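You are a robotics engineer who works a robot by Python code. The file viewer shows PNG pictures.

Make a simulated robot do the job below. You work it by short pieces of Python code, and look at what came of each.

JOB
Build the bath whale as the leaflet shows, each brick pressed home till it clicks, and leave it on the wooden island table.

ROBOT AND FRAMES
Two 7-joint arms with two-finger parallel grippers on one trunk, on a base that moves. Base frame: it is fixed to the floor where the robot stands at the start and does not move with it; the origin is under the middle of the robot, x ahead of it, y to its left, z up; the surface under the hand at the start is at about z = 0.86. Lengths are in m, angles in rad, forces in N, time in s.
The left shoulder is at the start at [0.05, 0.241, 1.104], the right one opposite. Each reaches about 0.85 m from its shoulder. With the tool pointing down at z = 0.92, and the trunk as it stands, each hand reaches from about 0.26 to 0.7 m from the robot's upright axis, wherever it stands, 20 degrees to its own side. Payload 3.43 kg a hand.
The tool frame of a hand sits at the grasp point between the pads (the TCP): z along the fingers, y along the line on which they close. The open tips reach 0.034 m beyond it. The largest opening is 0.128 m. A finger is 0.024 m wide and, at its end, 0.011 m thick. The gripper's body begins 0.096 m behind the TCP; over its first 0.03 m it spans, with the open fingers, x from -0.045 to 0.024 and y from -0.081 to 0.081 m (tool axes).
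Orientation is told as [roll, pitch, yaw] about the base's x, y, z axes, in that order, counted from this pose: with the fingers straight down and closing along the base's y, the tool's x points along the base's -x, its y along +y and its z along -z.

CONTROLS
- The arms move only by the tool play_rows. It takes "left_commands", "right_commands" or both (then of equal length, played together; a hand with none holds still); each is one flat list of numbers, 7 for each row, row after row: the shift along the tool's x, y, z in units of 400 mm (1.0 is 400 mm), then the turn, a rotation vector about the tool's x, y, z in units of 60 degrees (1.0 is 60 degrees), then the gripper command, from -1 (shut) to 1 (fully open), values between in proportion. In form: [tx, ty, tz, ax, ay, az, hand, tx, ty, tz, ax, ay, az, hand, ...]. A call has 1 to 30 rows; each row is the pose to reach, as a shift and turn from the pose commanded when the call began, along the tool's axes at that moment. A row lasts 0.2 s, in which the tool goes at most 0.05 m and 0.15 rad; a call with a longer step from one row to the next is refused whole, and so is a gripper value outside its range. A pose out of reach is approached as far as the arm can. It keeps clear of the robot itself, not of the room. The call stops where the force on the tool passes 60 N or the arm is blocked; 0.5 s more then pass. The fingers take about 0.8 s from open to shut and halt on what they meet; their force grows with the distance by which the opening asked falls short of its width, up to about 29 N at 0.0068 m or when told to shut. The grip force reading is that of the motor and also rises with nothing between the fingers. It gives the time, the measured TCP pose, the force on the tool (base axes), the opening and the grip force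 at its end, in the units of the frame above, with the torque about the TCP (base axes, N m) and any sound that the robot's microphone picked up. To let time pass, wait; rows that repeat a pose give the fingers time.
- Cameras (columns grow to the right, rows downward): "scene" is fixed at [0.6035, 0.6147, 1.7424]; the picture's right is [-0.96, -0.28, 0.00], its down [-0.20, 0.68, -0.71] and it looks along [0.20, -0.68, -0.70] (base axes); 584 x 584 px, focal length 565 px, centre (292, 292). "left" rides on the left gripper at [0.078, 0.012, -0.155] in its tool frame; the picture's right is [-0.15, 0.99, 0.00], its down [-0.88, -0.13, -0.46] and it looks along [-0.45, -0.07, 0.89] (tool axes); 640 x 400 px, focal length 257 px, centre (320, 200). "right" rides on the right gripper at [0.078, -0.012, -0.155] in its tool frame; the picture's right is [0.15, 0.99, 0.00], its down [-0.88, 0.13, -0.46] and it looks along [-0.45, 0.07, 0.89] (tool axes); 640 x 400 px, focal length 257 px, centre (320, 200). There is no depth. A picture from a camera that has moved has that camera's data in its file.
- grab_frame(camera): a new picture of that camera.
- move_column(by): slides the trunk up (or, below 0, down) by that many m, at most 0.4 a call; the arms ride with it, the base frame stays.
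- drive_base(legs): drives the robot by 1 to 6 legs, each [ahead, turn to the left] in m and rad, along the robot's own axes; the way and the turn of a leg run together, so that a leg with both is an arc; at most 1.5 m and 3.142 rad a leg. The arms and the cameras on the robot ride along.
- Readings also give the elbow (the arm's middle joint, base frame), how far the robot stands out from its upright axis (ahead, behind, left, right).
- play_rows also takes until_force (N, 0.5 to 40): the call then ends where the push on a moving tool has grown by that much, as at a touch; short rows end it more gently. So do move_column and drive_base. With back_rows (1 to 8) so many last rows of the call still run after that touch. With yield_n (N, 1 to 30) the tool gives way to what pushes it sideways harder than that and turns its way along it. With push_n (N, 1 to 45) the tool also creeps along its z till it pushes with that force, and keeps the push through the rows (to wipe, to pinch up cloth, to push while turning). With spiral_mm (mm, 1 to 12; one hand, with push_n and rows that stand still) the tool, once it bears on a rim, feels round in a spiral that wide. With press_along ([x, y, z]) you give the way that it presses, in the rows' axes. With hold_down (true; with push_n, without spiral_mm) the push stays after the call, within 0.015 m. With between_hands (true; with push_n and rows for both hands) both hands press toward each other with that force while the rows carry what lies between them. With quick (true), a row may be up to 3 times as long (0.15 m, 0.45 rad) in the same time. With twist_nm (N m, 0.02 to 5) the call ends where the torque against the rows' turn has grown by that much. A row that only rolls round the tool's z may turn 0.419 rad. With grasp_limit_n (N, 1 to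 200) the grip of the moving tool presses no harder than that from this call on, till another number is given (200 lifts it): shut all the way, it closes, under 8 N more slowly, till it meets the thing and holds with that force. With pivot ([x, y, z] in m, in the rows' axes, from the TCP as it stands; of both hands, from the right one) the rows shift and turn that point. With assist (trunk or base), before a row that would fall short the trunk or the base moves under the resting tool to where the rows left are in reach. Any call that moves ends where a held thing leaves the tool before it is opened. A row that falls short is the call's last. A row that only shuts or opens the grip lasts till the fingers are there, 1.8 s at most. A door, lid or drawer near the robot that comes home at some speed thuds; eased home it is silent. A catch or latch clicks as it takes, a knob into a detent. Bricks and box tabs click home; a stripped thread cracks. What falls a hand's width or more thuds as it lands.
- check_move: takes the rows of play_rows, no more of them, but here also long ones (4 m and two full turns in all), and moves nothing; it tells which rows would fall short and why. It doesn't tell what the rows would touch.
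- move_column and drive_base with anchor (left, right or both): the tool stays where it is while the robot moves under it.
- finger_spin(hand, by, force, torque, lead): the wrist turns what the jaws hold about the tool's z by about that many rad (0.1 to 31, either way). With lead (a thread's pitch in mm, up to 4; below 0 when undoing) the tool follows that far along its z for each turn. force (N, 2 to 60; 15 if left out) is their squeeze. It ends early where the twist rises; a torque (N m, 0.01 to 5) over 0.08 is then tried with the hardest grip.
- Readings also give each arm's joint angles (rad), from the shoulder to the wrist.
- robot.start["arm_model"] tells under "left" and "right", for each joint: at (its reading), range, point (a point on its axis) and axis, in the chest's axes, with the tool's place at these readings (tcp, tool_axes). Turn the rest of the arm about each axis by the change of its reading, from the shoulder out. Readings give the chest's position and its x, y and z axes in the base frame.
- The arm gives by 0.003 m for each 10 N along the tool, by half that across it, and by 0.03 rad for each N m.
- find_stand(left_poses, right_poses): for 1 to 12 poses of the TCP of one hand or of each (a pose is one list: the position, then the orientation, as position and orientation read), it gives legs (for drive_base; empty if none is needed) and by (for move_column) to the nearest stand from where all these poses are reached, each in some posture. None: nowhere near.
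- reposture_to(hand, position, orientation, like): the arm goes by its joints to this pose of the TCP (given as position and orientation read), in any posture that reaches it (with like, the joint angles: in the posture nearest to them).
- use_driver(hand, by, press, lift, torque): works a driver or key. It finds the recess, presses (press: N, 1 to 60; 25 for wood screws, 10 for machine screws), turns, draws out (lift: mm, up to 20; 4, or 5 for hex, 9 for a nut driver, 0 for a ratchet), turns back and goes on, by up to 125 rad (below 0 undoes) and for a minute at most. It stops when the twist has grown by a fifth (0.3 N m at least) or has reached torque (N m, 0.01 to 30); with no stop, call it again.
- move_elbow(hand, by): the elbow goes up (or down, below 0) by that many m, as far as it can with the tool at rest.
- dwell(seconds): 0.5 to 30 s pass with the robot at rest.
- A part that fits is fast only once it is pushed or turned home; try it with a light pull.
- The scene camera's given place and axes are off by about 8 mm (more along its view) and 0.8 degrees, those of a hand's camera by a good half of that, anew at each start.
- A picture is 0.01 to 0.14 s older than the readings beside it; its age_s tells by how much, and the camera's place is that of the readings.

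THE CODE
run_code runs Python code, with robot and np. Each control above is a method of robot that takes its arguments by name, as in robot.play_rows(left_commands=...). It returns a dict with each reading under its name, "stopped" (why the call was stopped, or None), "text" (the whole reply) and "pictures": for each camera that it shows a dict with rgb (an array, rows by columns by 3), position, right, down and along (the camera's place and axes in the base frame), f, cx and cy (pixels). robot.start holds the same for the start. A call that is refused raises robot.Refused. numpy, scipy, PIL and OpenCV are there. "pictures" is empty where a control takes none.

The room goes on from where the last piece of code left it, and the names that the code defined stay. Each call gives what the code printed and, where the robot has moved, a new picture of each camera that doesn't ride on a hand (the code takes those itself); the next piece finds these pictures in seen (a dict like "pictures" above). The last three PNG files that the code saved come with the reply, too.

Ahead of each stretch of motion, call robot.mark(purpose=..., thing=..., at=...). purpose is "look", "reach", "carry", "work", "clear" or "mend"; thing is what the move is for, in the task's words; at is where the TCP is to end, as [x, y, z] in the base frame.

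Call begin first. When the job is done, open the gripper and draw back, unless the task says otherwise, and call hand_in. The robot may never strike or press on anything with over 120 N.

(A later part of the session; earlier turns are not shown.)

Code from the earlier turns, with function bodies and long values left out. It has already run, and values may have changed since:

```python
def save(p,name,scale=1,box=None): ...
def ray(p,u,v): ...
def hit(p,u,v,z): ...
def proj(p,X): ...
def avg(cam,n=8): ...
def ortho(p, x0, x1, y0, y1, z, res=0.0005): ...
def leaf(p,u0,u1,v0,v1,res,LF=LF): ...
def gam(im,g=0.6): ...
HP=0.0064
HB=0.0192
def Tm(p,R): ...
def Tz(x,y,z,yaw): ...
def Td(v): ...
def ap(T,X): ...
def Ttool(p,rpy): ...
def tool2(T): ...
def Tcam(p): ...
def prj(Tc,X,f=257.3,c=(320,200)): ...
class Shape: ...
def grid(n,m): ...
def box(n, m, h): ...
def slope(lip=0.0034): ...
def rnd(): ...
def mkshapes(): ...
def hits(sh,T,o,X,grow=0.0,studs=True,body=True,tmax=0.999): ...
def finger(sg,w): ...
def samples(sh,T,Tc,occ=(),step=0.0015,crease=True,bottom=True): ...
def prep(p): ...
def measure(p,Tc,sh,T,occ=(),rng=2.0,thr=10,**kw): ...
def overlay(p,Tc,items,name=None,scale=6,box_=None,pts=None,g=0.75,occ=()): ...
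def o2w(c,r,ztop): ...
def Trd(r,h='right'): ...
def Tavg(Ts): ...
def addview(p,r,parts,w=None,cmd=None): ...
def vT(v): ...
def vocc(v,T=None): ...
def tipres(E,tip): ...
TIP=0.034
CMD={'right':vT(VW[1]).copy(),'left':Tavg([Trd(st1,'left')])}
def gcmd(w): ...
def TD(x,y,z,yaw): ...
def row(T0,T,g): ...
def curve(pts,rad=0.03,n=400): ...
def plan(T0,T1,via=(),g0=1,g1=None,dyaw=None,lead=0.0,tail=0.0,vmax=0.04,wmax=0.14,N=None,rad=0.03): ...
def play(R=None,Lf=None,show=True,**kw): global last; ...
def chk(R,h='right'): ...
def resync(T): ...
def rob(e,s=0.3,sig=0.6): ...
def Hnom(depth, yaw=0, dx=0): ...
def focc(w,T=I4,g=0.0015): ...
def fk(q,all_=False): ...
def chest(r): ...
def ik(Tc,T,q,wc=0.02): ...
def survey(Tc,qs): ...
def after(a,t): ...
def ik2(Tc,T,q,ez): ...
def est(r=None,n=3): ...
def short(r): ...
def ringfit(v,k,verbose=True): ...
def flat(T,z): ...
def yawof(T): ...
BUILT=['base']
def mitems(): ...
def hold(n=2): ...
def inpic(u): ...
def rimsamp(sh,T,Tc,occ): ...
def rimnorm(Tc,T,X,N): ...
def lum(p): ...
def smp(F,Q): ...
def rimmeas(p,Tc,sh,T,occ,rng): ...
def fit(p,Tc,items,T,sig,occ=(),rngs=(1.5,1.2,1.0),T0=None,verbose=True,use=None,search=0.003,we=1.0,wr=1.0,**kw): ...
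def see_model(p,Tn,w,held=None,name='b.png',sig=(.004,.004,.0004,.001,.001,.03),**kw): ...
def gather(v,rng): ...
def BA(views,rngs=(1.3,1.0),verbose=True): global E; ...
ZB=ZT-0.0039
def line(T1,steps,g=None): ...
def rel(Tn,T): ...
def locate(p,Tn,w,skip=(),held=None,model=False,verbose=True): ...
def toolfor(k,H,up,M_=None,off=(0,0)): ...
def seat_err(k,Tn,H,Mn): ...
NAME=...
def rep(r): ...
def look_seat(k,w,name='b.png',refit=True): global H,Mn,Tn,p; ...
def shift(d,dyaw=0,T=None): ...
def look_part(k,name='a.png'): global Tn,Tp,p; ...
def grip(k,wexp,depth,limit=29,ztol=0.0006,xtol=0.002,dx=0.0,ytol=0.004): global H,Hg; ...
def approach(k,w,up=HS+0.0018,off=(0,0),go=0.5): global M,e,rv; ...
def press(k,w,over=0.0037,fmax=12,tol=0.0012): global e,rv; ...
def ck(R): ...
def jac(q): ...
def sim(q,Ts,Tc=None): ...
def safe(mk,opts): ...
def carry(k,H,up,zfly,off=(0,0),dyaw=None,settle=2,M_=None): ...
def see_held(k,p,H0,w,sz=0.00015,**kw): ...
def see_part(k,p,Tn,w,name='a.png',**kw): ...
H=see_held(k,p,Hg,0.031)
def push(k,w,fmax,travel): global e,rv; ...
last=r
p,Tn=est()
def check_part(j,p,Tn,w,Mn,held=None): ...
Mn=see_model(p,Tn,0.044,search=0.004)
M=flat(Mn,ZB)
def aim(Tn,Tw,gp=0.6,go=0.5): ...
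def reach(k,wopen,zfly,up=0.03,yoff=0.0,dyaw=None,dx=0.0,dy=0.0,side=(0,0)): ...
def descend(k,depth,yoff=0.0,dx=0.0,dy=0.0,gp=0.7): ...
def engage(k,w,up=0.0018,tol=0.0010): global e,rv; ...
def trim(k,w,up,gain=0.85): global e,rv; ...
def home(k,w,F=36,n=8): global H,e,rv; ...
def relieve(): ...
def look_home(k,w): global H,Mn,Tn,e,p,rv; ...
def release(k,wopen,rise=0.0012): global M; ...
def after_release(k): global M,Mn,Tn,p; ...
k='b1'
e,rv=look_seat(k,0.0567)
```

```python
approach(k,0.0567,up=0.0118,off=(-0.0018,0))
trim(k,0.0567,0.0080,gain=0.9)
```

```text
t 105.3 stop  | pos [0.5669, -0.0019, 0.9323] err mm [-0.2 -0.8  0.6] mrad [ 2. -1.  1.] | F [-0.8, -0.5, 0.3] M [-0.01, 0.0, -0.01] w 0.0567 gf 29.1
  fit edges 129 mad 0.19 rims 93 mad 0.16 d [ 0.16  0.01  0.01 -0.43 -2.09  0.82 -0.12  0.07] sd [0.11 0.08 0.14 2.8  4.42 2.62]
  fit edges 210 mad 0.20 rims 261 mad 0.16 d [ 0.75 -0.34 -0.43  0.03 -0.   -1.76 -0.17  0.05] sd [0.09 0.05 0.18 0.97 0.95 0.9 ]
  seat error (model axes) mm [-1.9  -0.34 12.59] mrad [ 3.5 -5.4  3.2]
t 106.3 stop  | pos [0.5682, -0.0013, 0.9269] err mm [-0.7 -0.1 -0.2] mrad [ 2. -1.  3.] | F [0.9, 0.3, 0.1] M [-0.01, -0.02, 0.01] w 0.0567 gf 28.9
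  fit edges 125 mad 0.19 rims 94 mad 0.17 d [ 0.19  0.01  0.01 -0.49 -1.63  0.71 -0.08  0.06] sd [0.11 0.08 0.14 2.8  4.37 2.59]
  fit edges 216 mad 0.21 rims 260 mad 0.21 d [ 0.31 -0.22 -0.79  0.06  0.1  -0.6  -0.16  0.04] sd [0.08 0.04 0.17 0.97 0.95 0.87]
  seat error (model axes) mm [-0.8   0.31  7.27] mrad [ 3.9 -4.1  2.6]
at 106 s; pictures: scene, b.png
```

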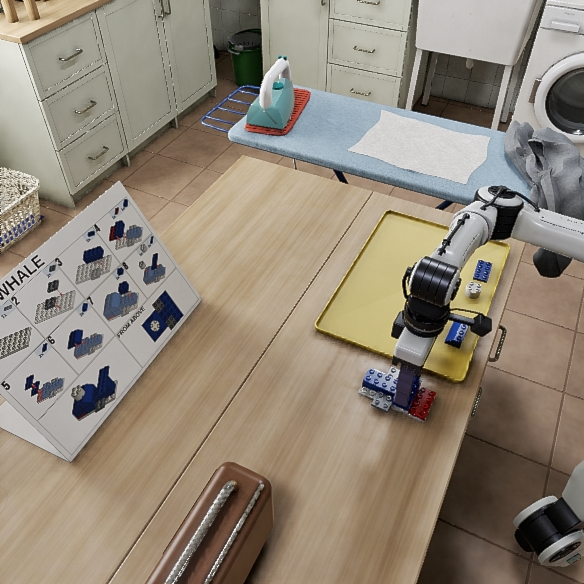

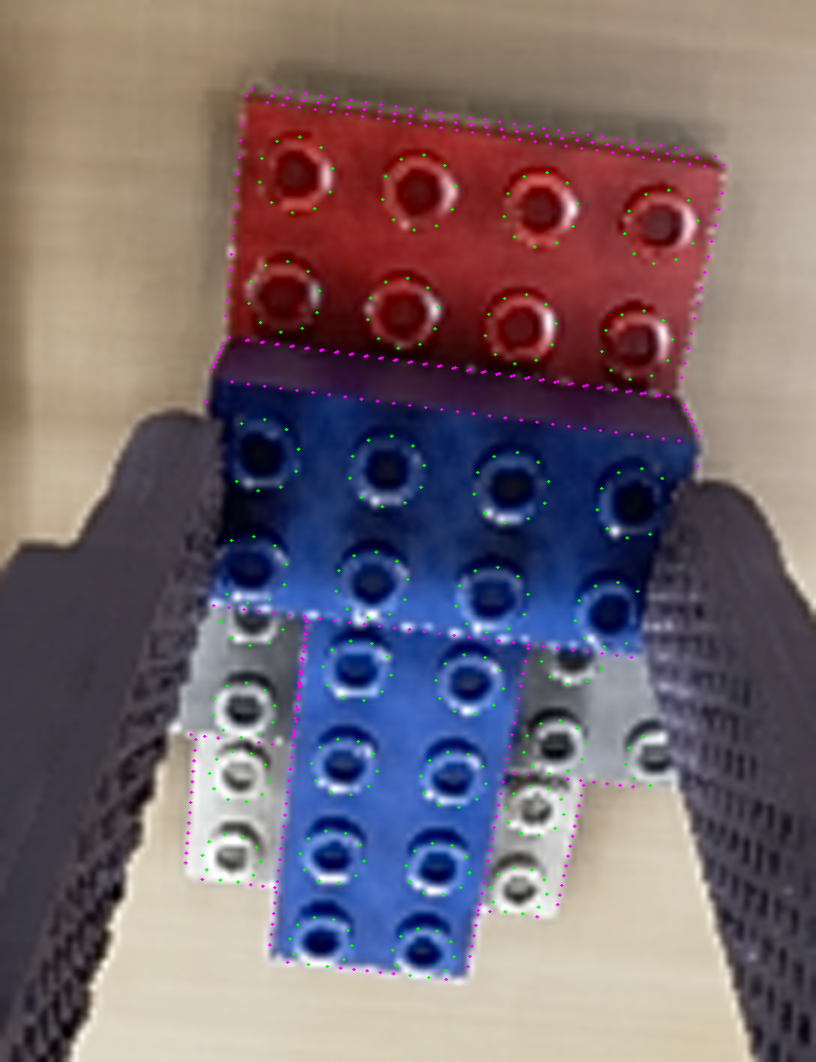

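```python
def engage(k,w,up=0.0018,tol=0.0011,first=0.0005,bias=(0,0)):
    global e,rv
    assert np.hypot(e[0],e[1])<tol and abs(rv[2])<0.015,'not lined up'
    robot.mark(purpose='work',thing=NAME[k],at=[float(x) for x in toolfor(k,H,0)[:3,3]])
    L=e[2]-up; zs=np.r_[first/2,np.linspace(first,L,max(2,int(np.ceil(L/0.0012))+1)),L]
    r=play([(shift([-e[0]+bias[0],-e[1]+bias[1],-z],-rv[2]),-1) for z in zs],until_force=8)
    if short(r): resync(Trd(r))
    e,rv=look_seat(k,w); return r
r=engage(k,0.0567,first=0.0002,bias=(0.0002,0))
```

```text
t 108.4 stop  | pos [0.5694, -0.0013, 0.9246] err mm [-0.4  0.4  3. ] mrad [-1. -5. -2.] | F [0.7, 0.0, 3.7] M [-0.12, 0.04, 0.02] w 0.0567 gf 28.5
  fit edges 131 mad 0.16 rims 95 mad 0.18 d [ 0.31  0.01  0.01 -0.07 -4.8   1.2  -0.16  0.07] sd [0.1  0.08 0.14 2.81 4.21 2.54]
  fit edges 218 mad 0.16 rims 263 mad 0.18 d [ 1.07 -0.42 -0.27  0.04 -0.1  -0.31 -0.14  0.02] sd [0.08 0.04 0.17 0.96 0.95 0.86]
  seat error (model axes) mm [0.45 0.66 3.96] mrad [  1.  -11.2  -5.2]
at 108 s; pictures: scene, b.png
```

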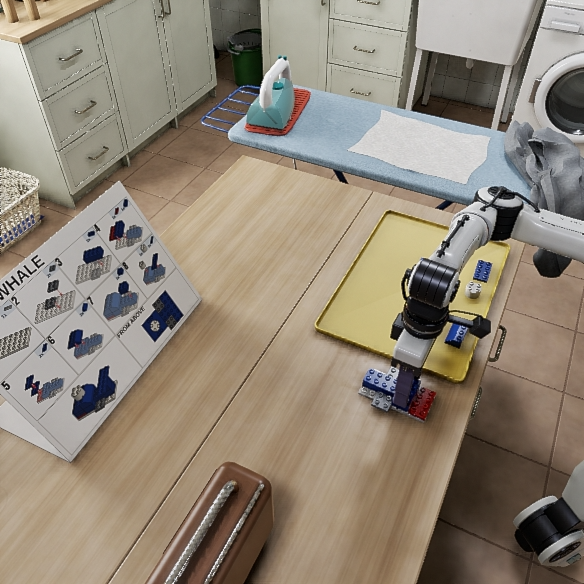

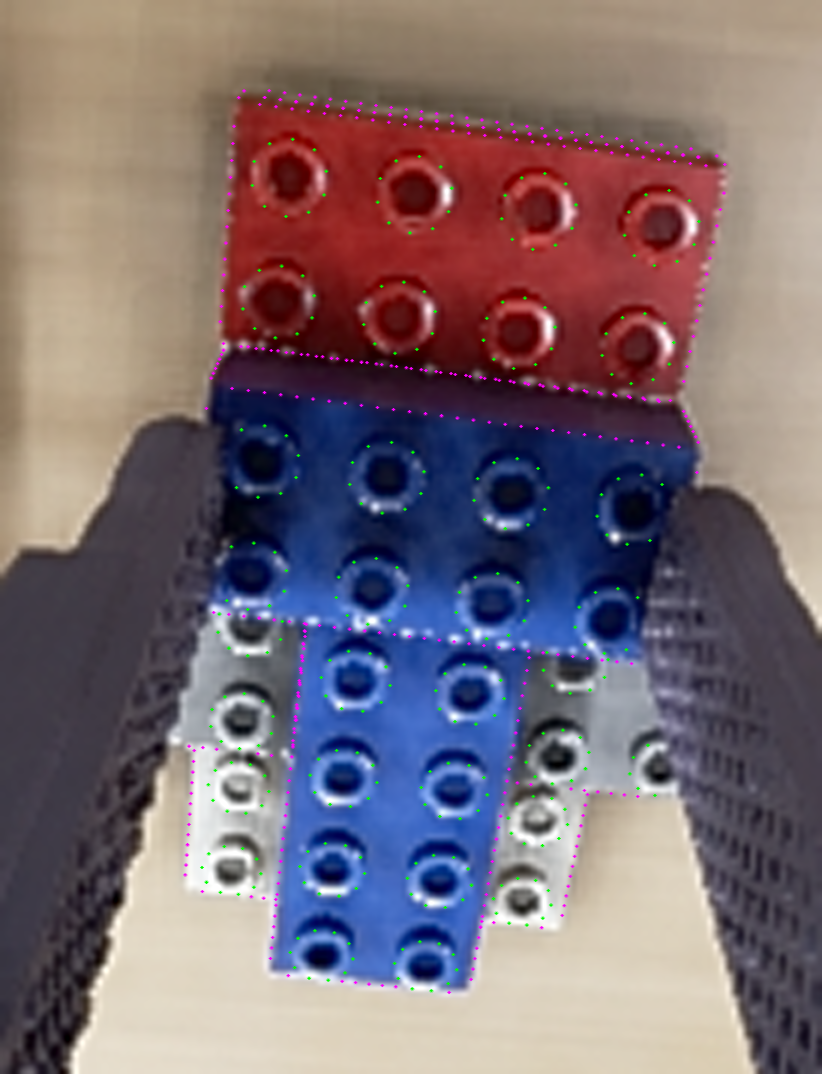

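```python
def nudge(k,w,un=0.0024,gain=1.15):
    global e,rv
    d=[-gain*e[0],-gain*e[1]]; y=-rv[2]
    R=[(shift([d[0]*0.3,d[1]*0.3,un],y*0.3),-1),(shift([d[0],d[1],un],y),-1),(shift([d[0],d[1],un*0.8],y),-1),(shift([d[0],d[1],un*0.4],y),-1),(shift([d[0],d[1],0],y),-1),(shift([d[0],d[1],0],y),-1)]
    r=play(R); e,rv=look_seat(k,w); return r
e[0]*=0.6
r=nudge(k,0.0567)
```

```text
t 109.6 stop  | pos [0.5704, -0.0023, 0.9243] err mm [1.1 0.1 2.7] mrad [ 0. -5.  1.] | F [0.1, -0.4, 2.2] M [-0.01, 0.03, 0.01] w 0.0567 gf 28.6
  fit edges 128 mad 0.18 rims 95 mad 0.18 d [ 0.32  0.02  0.02 -0.03 -6.23 -0.33 -0.18  0.08] sd [0.11 0.08 0.14 2.8  4.4  2.61]
  fit edges 217 mad 0.16 rims 264 mad 0.16 d [ 1.5  -0.55  0.19  0.06 -0.22 -1.68 -0.13  0.06] sd [0.08 0.04 0.17 0.96 0.95 0.83]
  seat error (model axes) mm [0.28 0.   3.46] mrad [  3.  -11.2   2.2]
at 110 s; pictures: scene, b.png
```

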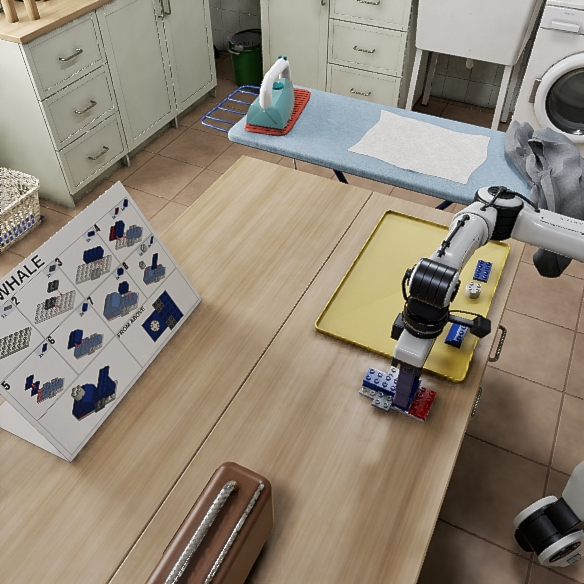

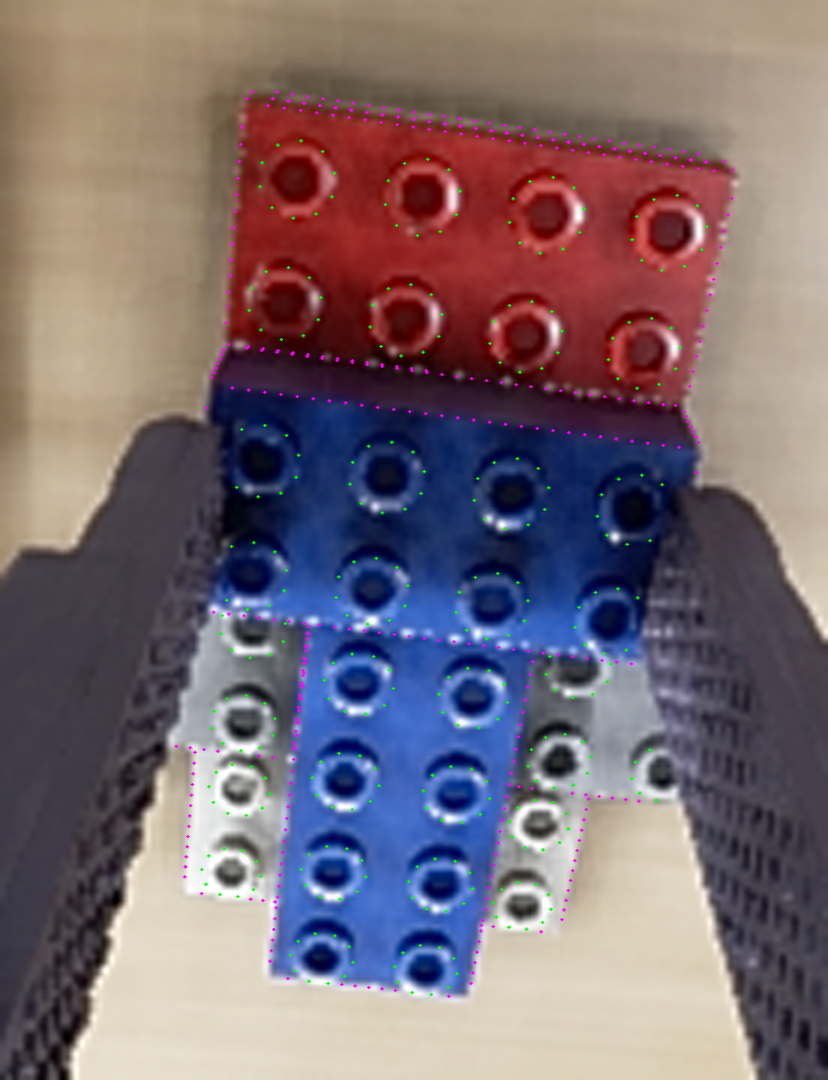

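```python
click,r=home(k,0.0567); print('CLICK',click)
relieve(); look_home(k,0.0567)
```

```text
t 111.4 stop  | pos [0.5681, -0.0026, 0.9204] err mm [-1.2 -0.2 -1.2] mrad [  3. -12.   2.] | F [0.3, -5.6, 37.4] M [-0.37, 0.18, 0.03] w 0.0567 gf 29.0
    {'heard': 'click'}
CLICK True
t 112.3 stop  | pos [0.5694, -0.0022, 0.919] err mm [  0.1   0.2 -20.5] mrad [ 2. -8.  2.] | F [1.5, -1.4, 2.3] M [0.03, -0.15, 0.01] w 0.0567 gf 28.3
t 112.9 stop  | pos [0.5695, -0.0016, 0.9205] err mm [  0.2   0.8 -20.5] mrad [-1. -3.  3.] | F [-0.7, -0.7, 0.3] M [0.0, -0.04, 0.0] w 0.0567 gf 28.9
  fit edges 129 mad 0.20 rims 96 mad 0.15 d [ 0.22 -0.03  0.83 -0.58 -5.8   1.9  -0.29  0.05] sd [0.22 0.09 0.52 2.8  4.32 2.56]
  fit edges 218 mad 0.10 rims 264 mad 0.17 d [-0.16 -0.35 -0.   -0.17  0.43  0.81 -0.1   0.07] sd [0.08 0.04 0.16 0.96 0.95 0.82]
  seat error (model axes) mm [ 0.07 -0.02  0.76] mrad [-0.1 -8.8  3.8]
at 113 s; pictures: scene, b.png
```

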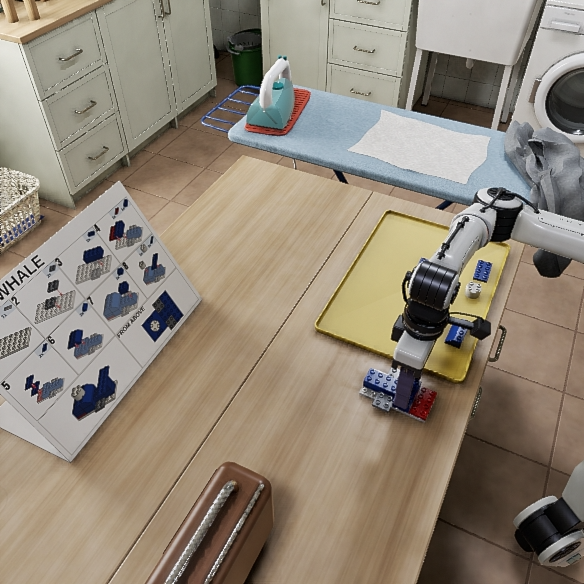

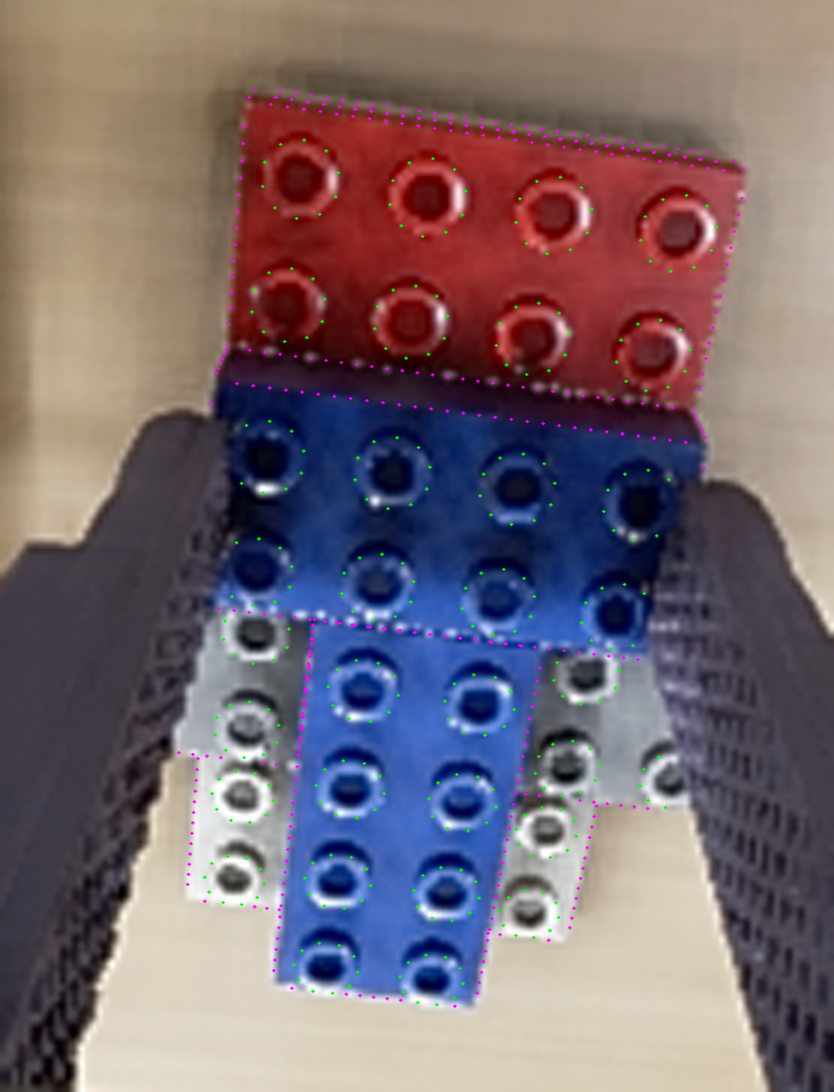

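```python
release(k,0.068,rise=0.0008); after_release(k)
k='p1'; reach(k,0.067,0.965,up=0.032); save(p,'r.png',2)
```

```text
t 113.8 stop  | pos [0.5695, -0.0016, 0.9208] err mm [0.2 0.8 0.3] mrad [-1. -3.  3.] | F [-0.1, -0.1, 0.0] M [0.0, 0.0, 0.02] w 0.0679 gf 0.1
  fit edges 331 mad 0.15 rims 371 mad 0.15 d [-0.29 -0.15 -0.09 -0.01 -0.5  -0.17 -0.14  0.04] sd [0.07 0.04 0.15 0.94 0.9  0.76]
b1  fit edges 107 mad 0.10 rims 96 mad 0.17 d [-0.09 -0.02  0.09 -0.   -0.15  0.59 -0.23  0.08] sd [0.2  0.07 0.5  1.96 1.97 2.85]
t 116.6 stop  | pos [0.5333, -0.2798, 0.9295] err mm [ 1.  -0.4 -0.3] mrad [-1. -2. -2.] | F [0.5, -0.4, 0.5] M [-0.01, 0.01, 0.01] w 0.0679 gf 0.0
  q [ 1.52  1.87 -1.33  1.98  1.66 -1.75  0.93] [0.3135, -0.4754, 1.1084]
  fit edges 143 mad 0.11 rims 96 mad 0.15 d [-0.19  0.03  0.01  0.    0.12 -0.02 -0.31  0.05] sd [0.07 0.06 0.15 1.   1.   2.65]
part in hand axes: dx -0.71 dy 0.30 tips above its bottom 30.80 dyaw 1.2 mrad; tool tilt [-2.6 -1.4]
at 117 s; pictures: scene, b.png, a.png, r.png
```

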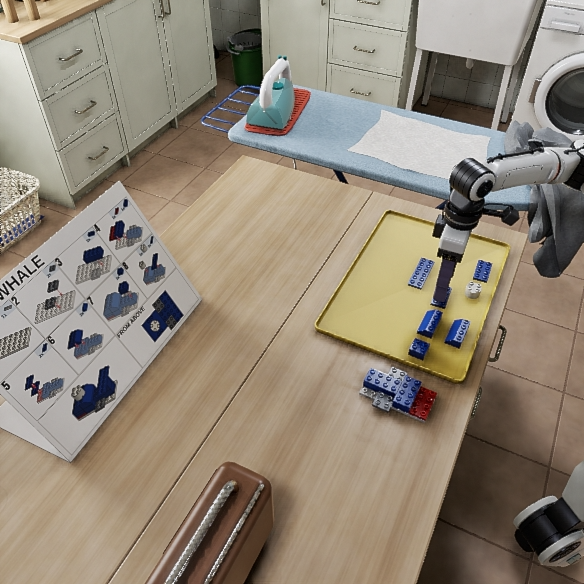

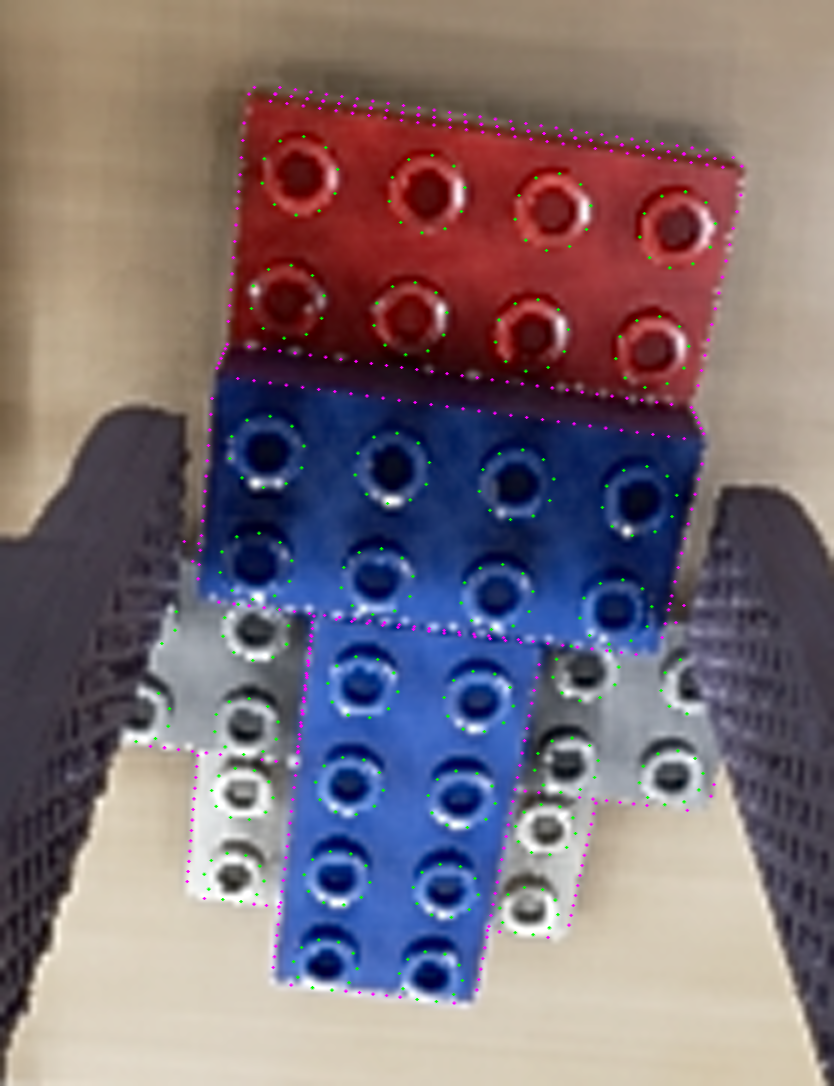

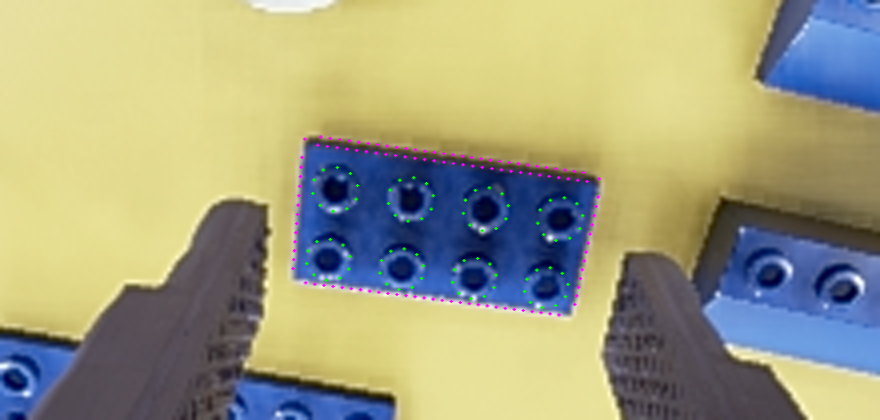

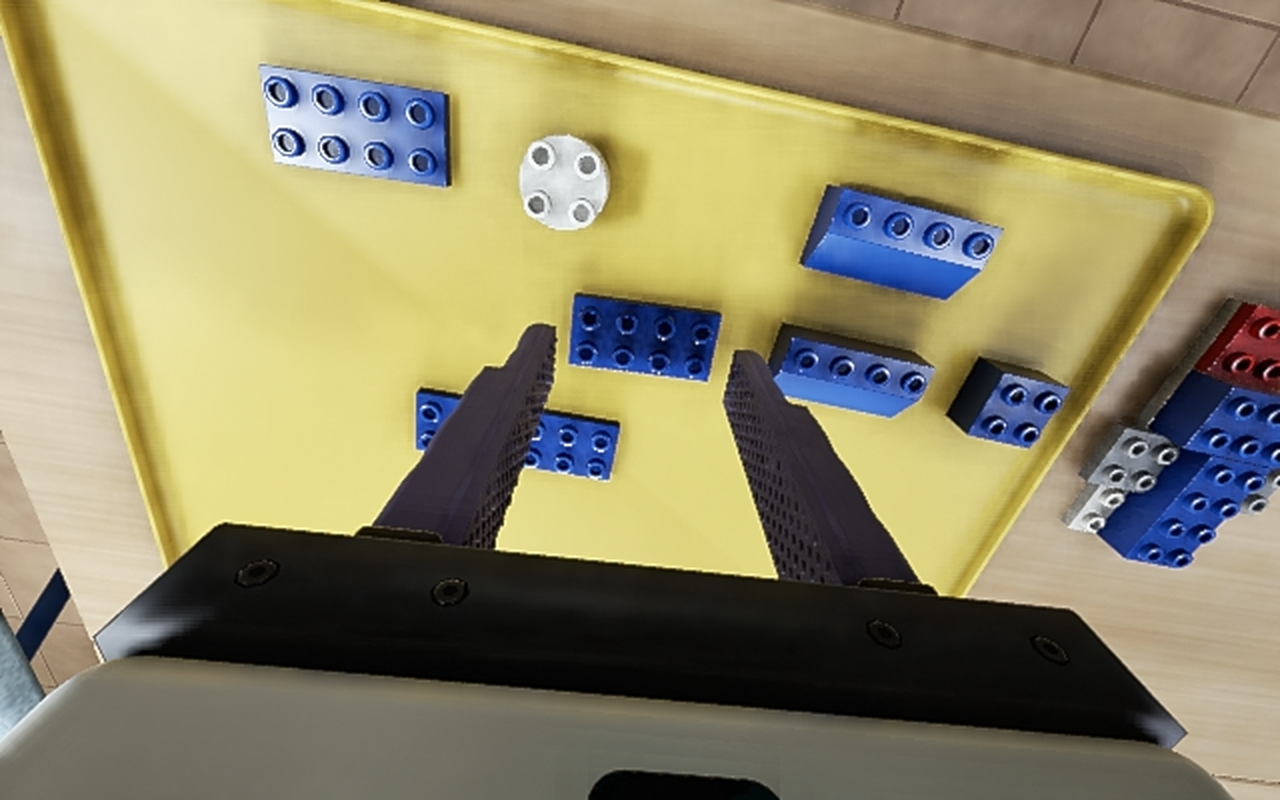

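```python
descend(k,HP+0.0006,gp=0.6)
grip(k,0.0567,HP+0.0007,limit=200)
assert HP<H[2,3]-TIP<HP+0.0022,H[2,3]
r=carry(k,H,0.019,0.965,off=(-0.0025,0))
e,rv=look_seat(k,0.0567)
```

```text
t 118.1 stop  | pos [0.5327, -0.2779, 0.9047] err mm [ 0.6  1.4 -0.1] mrad [-3. -2. -3.] | F [-0.7, 0.1, 0.1] M [-0.01, -0.02, -0.01] w 0.0679 gf 0.0
  fit edges 155 mad 0.12 rims 95 mad 0.17 d [-0.18  0.03  0.01 -0.05  0.1  -1.7  -0.31  0.08] sd [0.08 0.06 0.14 1.   0.99 2.6 ]
part in hand axes: dx 0.20 dy -0.26 tips above its bottom 7.30 dyaw 0.1 mrad; tool tilt [-3.4 -1.7]
t 119.4 stop  | pos [0.5326, -0.278, 0.9047] err mm [ 0.5  1.3 -0.1] mrad [-2. -2.  3.] | F [-0.3, 0.2, 0.4] M [-0.01, -0.03, 0.02] w 0.0567 gf 28.6
  fit edges 120 mad 0.17 rims 94 mad 0.23 d [-0.2   0.16  0.01 -0.03  0.09 -2.99 -0.33  0.07] sd [0.08 0.08 0.15 1.   0.99 2.77]
part in hand axes: dx 0.23 dy -0.05 tips above its bottom 7.31 dyaw -7.1 mrad; tool tilt [-3.8 -1.4]
t 122.5 stop  | pos [0.5346, 0.0073, 0.9327] err mm [ 0.1  1.8 -0.3] mrad [ 2. -1.  3.] | F [0.7, -0.4, 0.5] M [-0.01, 0.0, -0.01] w 0.0567 gf 29.2
  q [ 1.51  1.02 -1.28  1.79  1.59 -1.81  1.66] [0.4777, -0.2817, 1.0998]
  fit edges 119 mad 0.19 rims 96 mad 0.16 d [ 0.23  0.    0.02 -0.48 -3.61  1.42 -0.01  0.07] sd [0.08 0.08 0.15 2.92 5.04 2.46]
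  fit edges 233 mad 0.19 rims 263 mad 0.15 d [ 0.5   0.8  -0.14  0.06  0.19  0.76 -0.09 -0.05] sd [0.13 0.06 0.21 0.94 0.93 1.32]
  seat error (model axes) mm [-2.78  0.27 18.65] mrad [ 4.5 -3.3  4.2]
at 123 s; pictures: scene, a.png, b.png
```

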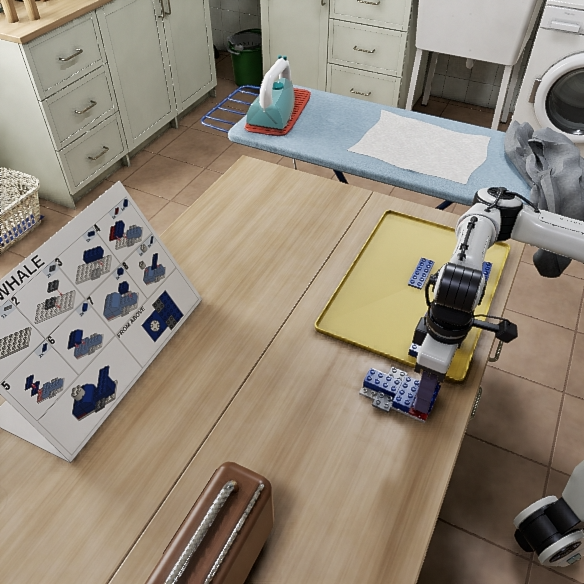

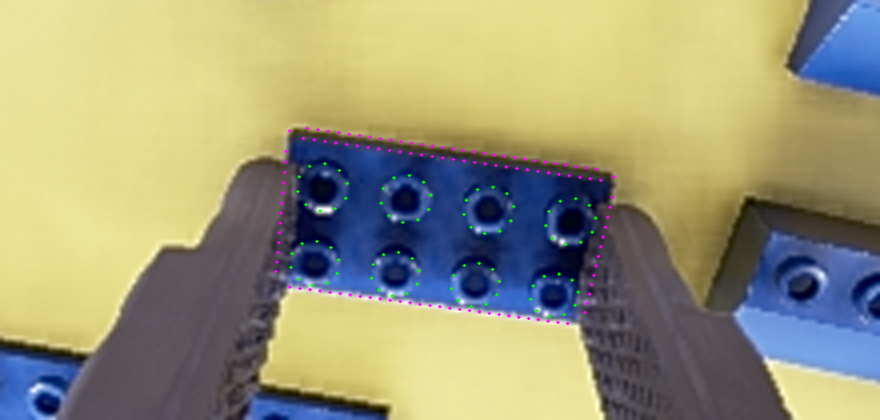

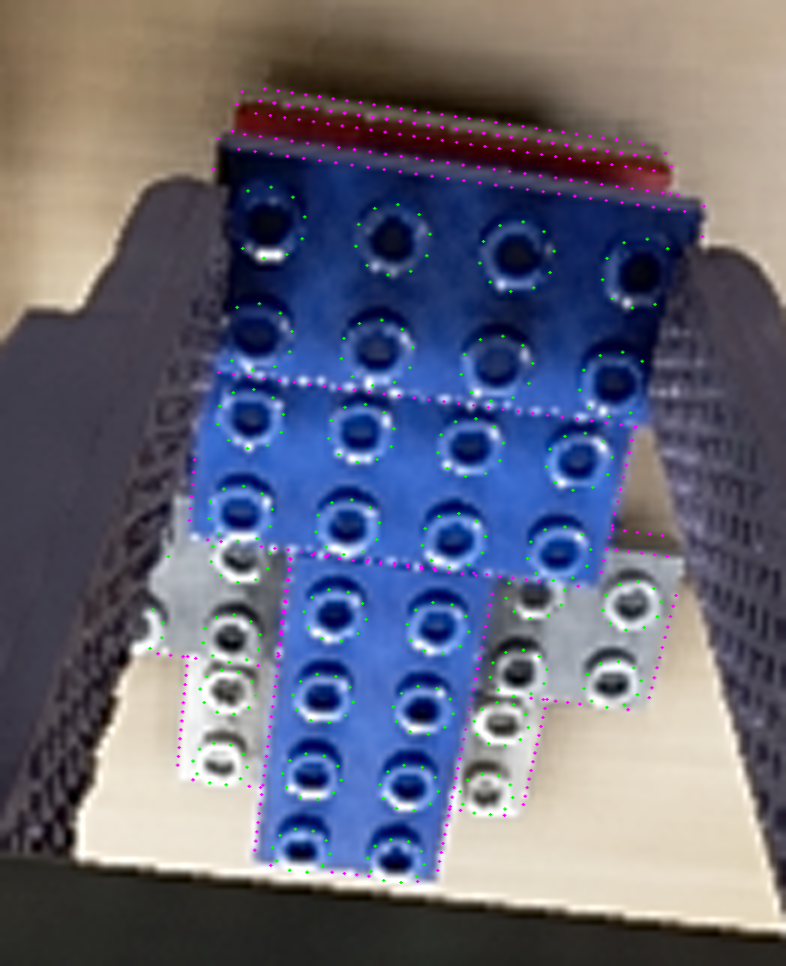

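```python
def gp_approach(k,w,up,off,gp=0.4):
    global M,e,rv
    M=flat(Mn,ZB); Tw=toolfor(k,H,up,Mn,off); aim(Tn,Tw,gp,0.5); L=abs(CMD['right'][2,3]-Tw[2,3])
    steps=list(np.linspace(0,0.92,int(L/0.004)+2)[1:])+[1,1]
    r=play(line(Tw,steps),until_force=3)
    if short(r): resync(Trd(r))
    e,rv=look_seat(k,w); assert not short(r),'touched early'
gp_approach(k,0.0567,0.0085,(-0.0014,0))
r=trim(k,0.0567,0.0056,gain=0.95)
```

```text
t 123.7 stop  | pos [0.5353, 0.0068, 0.9234] err mm [-0.7  0.8  1.1] mrad [ 0. -1.  4.] | F [-0.2, 0.1, 0.4] M [0.0, -0.01, 0.02] w 0.0567 gf 29.1
  fit edges 118 mad 0.15 rims 96 mad 0.17 d [ 0.2   0.02  0.01 -0.47 -2.22  1.9  -0.11  0.07] sd [0.08 0.08 0.15 2.91 5.06 2.49]
  fit edges 207 mad 0.18 rims 263 mad 0.13 d [-1.16 -0.85 -0.1  -0.05  0.32 -0.55 -0.11 -0.08] sd [0.15 0.05 0.22 0.94 0.93 1.32]
  seat error (model axes) mm [-1.17  1.06  8.96] mrad [ 3.3 -1.7  4.6]
t 124.7 stop  | pos [0.5371, 0.0055, 0.919] err mm [0.2 0.7 0. ] mrad [ 2. -2. -2.] | F [-0.4, -0.3, -0.8] M [0.0, -0.02, 0.01] w 0.0567 gf 28.9
  fit edges 117 mad 0.12 rims 96 mad 0.19 d [ 0.18  0.04  0.02 -0.52 -1.92  2.25 -0.11  0.09] sd [0.08 0.08 0.15 2.91 5.04 2.49]
  fit edges 246 mad 0.18 rims 264 mad 0.12 d [-0.39 -0.74 -0.54  0.13  0.16 -0.22 -0.08 -0.09] sd [0.13 0.05 0.2  0.94 0.92 1.31]
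  seat error (model axes) mm [0.4  0.58 4.9 ] mrad [ 4.8 -1.9 -4. ]
at 125 s; pictures: scene, b.png
```

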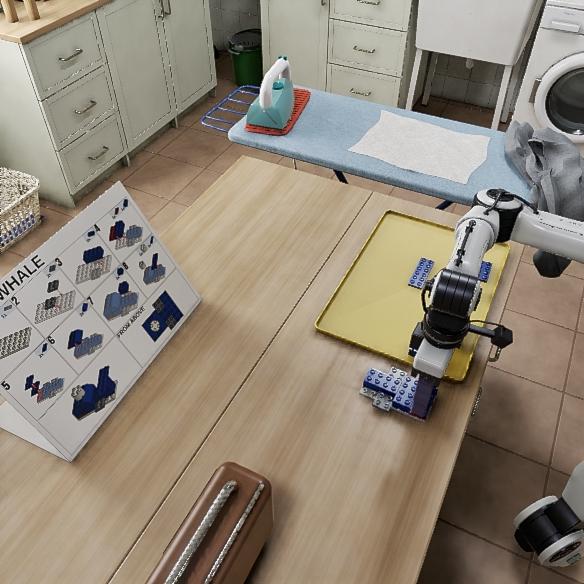

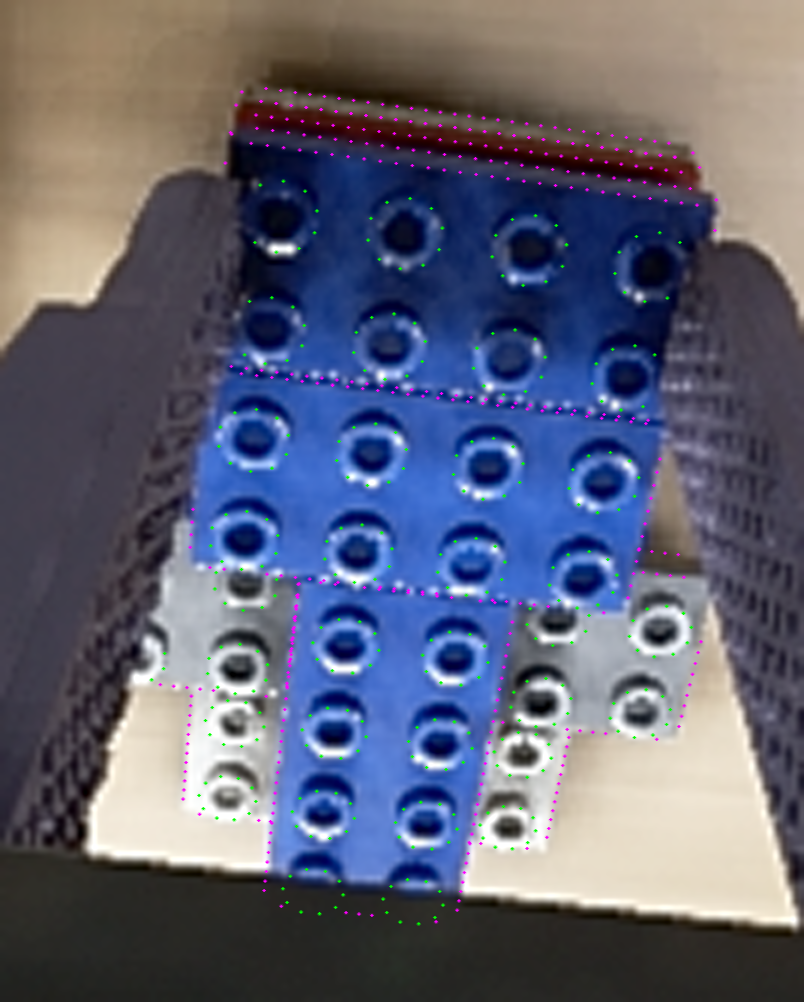

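```python
r=engage(k,0.0567,first=0.0003,bias=(0.00015,-0.0001))
```

```text
t 126.1 stop  | pos [0.5364, 0.004, 0.9176] err mm [-0.1 -0.2  1.7] mrad [ 2. -4.  3.] | F [1.2, 0.5, 2.6] M [0.06, -0.01, 0.07] w 0.0567 gf 28.6
  fit edges 111 mad 0.11 rims 96 mad 0.19 d [ 0.22  0.05  0.03 -0.55 -4.11  2.19 -0.09  0.1 ] sd [0.08 0.08 0.15 2.92 5.09 2.52]
  fit edges 220 mad 0.18 rims 264 mad 0.18 d [-0.9  -1.09 -0.53 -0.24  0.31 -1.03 -0.12 -0.08] sd [0.14 0.05 0.22 0.94 0.91 1.32]
  seat error (model axes) mm [ 0.06 -0.9   3.88] mrad [ 5.3 -5.2  4.8]
at 126 s; pictures: scene, b.png
```

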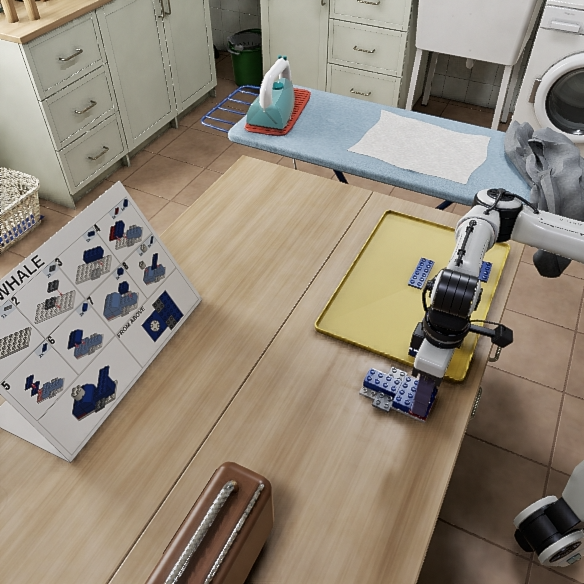

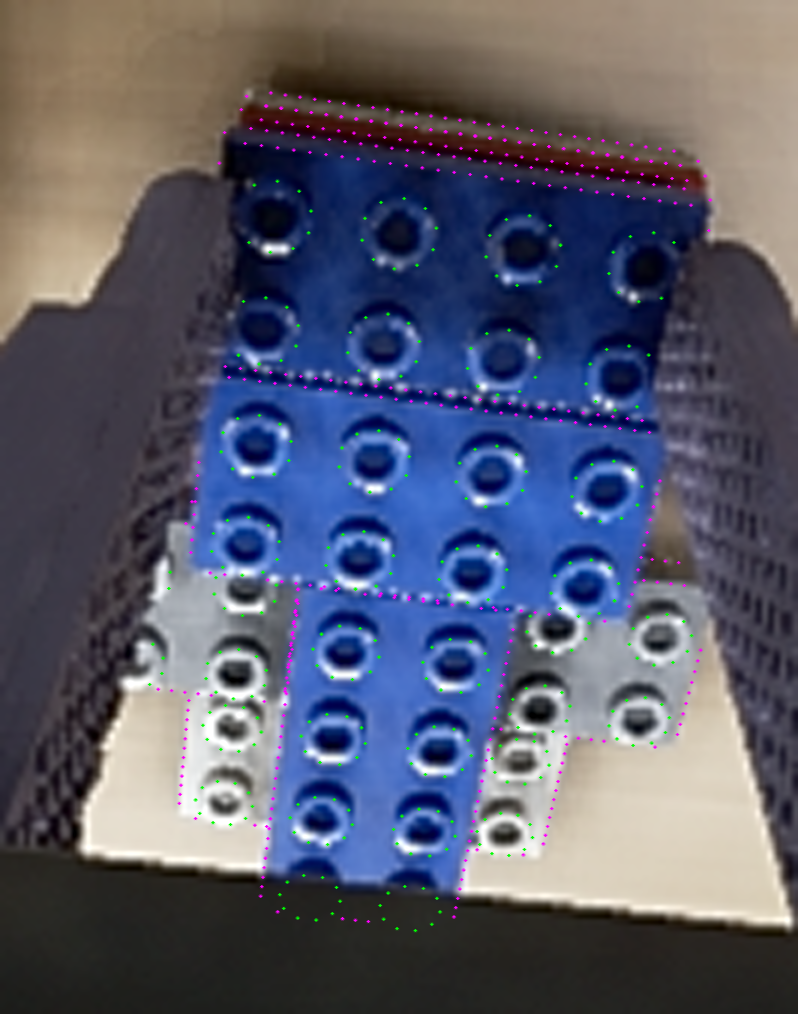

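```python
e[0]=0; rv[2]*=0.4
r=nudge(k,0.0567,un=0.0018,gain=0.8)
```

```text
t 127.4 stop  | pos [0.5358, 0.005, 0.9172] err mm [-0.8  0.1  1.3] mrad [ 2. -4.  5.] | F [0.3, -0.8, 2.2] M [-0.03, 0.02, 0.01] w 0.0567 gf 28.5
  fit edges 110 mad 0.11 rims 96 mad 0.18 d [ 0.25  0.04  0.03 -0.57 -4.51  2.6  -0.1   0.11] sd [0.08 0.08 0.15 2.92 5.09 2.53]
  fit edges 224 mad 0.12 rims 263 mad 0.13 d [-1.45 -0.79 -0.37 -0.2   0.19  5.16 -0.12 -0.07] sd [0.14 0.05 0.21 0.94 0.91 1.31]
  seat error (model axes) mm [0.21 0.09 3.35] mrad [ 4.6 -5.8 -0.4]
at 127 s; pictures: scene, b.png
```

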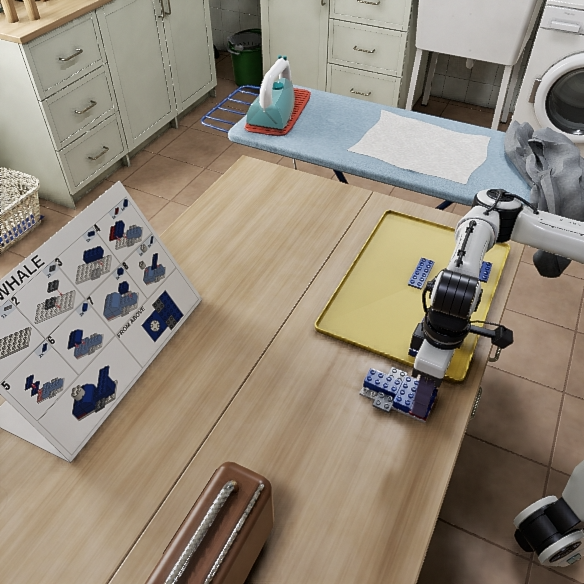

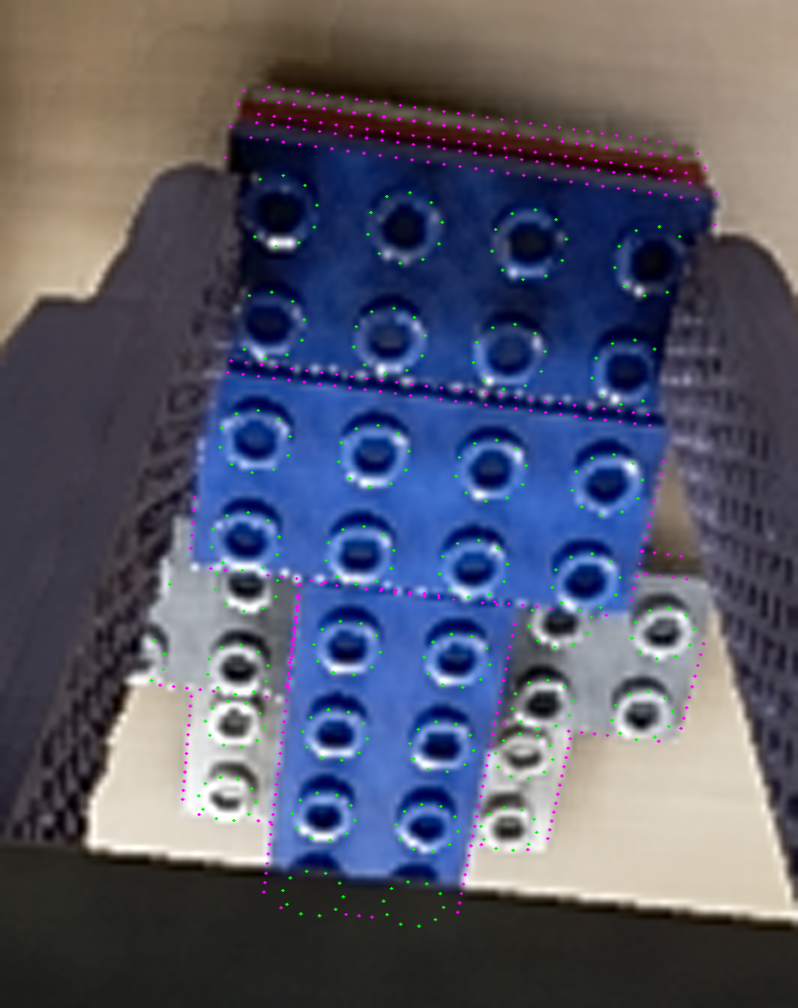

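```python
def relieve():
    F=last['right_ft_force'][2]; n=0
    while F>3.2 and n<3:
        d=F/2.05e3 if F>15 else F/1.6e3
        r=play([(shift([0,0,d*f]),-1) for f in ((0.5,0.85,1) if F>15 else (1,1))]); F=r['right_ft_force'][2]; n+=1
    CMD['right'][2,3]=last['right_position'][2]-max(F,0)/1.5e3-0.0003
    return max(F,0)/1.5e3+0.0008
def finish(k,w,wopen,F=36):
    click,r=home(k,w,F); print('CLICK',click)
    rise=relieve(); look_home(k,w)
    assert click and abs(e[2])<0.0013
    release(k,wopen,rise=rise); after_release(k)
finish(k,0.0567,0.068)
```

```text
t 129.2 stop  | pos [0.5359, 0.0055, 0.9135] err mm [-0.7  0.6 -2.4] mrad [  4. -11.   4.] | F [-0.3, -4.3, 35.3] M [-0.31, 0.13, 0.03] w 0.0567 gf 29.3
    {'heard': 'click'}
CLICK True
t 130.2 stop  | pos [0.5358, 0.004, 0.9133] err mm [ -0.8  -0.9 -19.8] mrad [ 0. -4.  6.] | F [0.1, -0.3, 0.5] M [0.03, -0.09, 0.02] w 0.0567 gf 28.8
  fit edges 112 mad 0.20 rims 96 mad 0.25 d [ 0.44  0.02  0.85 -0.66 -6.46  4.22 -0.16  0.05] sd [0.25 0.09 0.6  2.92 5.2  2.63]
  fit edges 215 mad 0.18 rims 240 mad 0.15 d [-0.21 -1.26  0.26 -0.1  -0.12  7.1  -0.08 -0.05] sd [0.15 0.05 0.22 0.93 0.91 1.35]
  seat error (model axes) mm [0.18 0.08 0.1 ] mrad [ 3.4 -8.1  0.3]
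t 131.1 stop  | pos [0.5359, 0.0041, 0.9137] err mm [-0.7 -0.8 -0.1] mrad [-2. -2.  5.] | F [0.3, -0.3, 0.2] M [0.01, 0.01, 0.01] w 0.0676 gf 0.1
  fit edges 321 mad 0.16 rims 348 mad 0.18 d [ -1.11   0.79   0.04  -0.1   -0.05 -14.43  -0.14  -0.02] sd [0.11 0.04 0.17 0.92 0.89 0.86]
p1  fit edges 49 mad 0.10 rims 96 mad 0.18 d [ 0.01  0.01 -0.05  0.03  0.02  3.09 -0.31  0.11] sd [0.22 0.08 0.54 1.98 1.99 3.27]
at 131 s; pictures: scene, b.png
```

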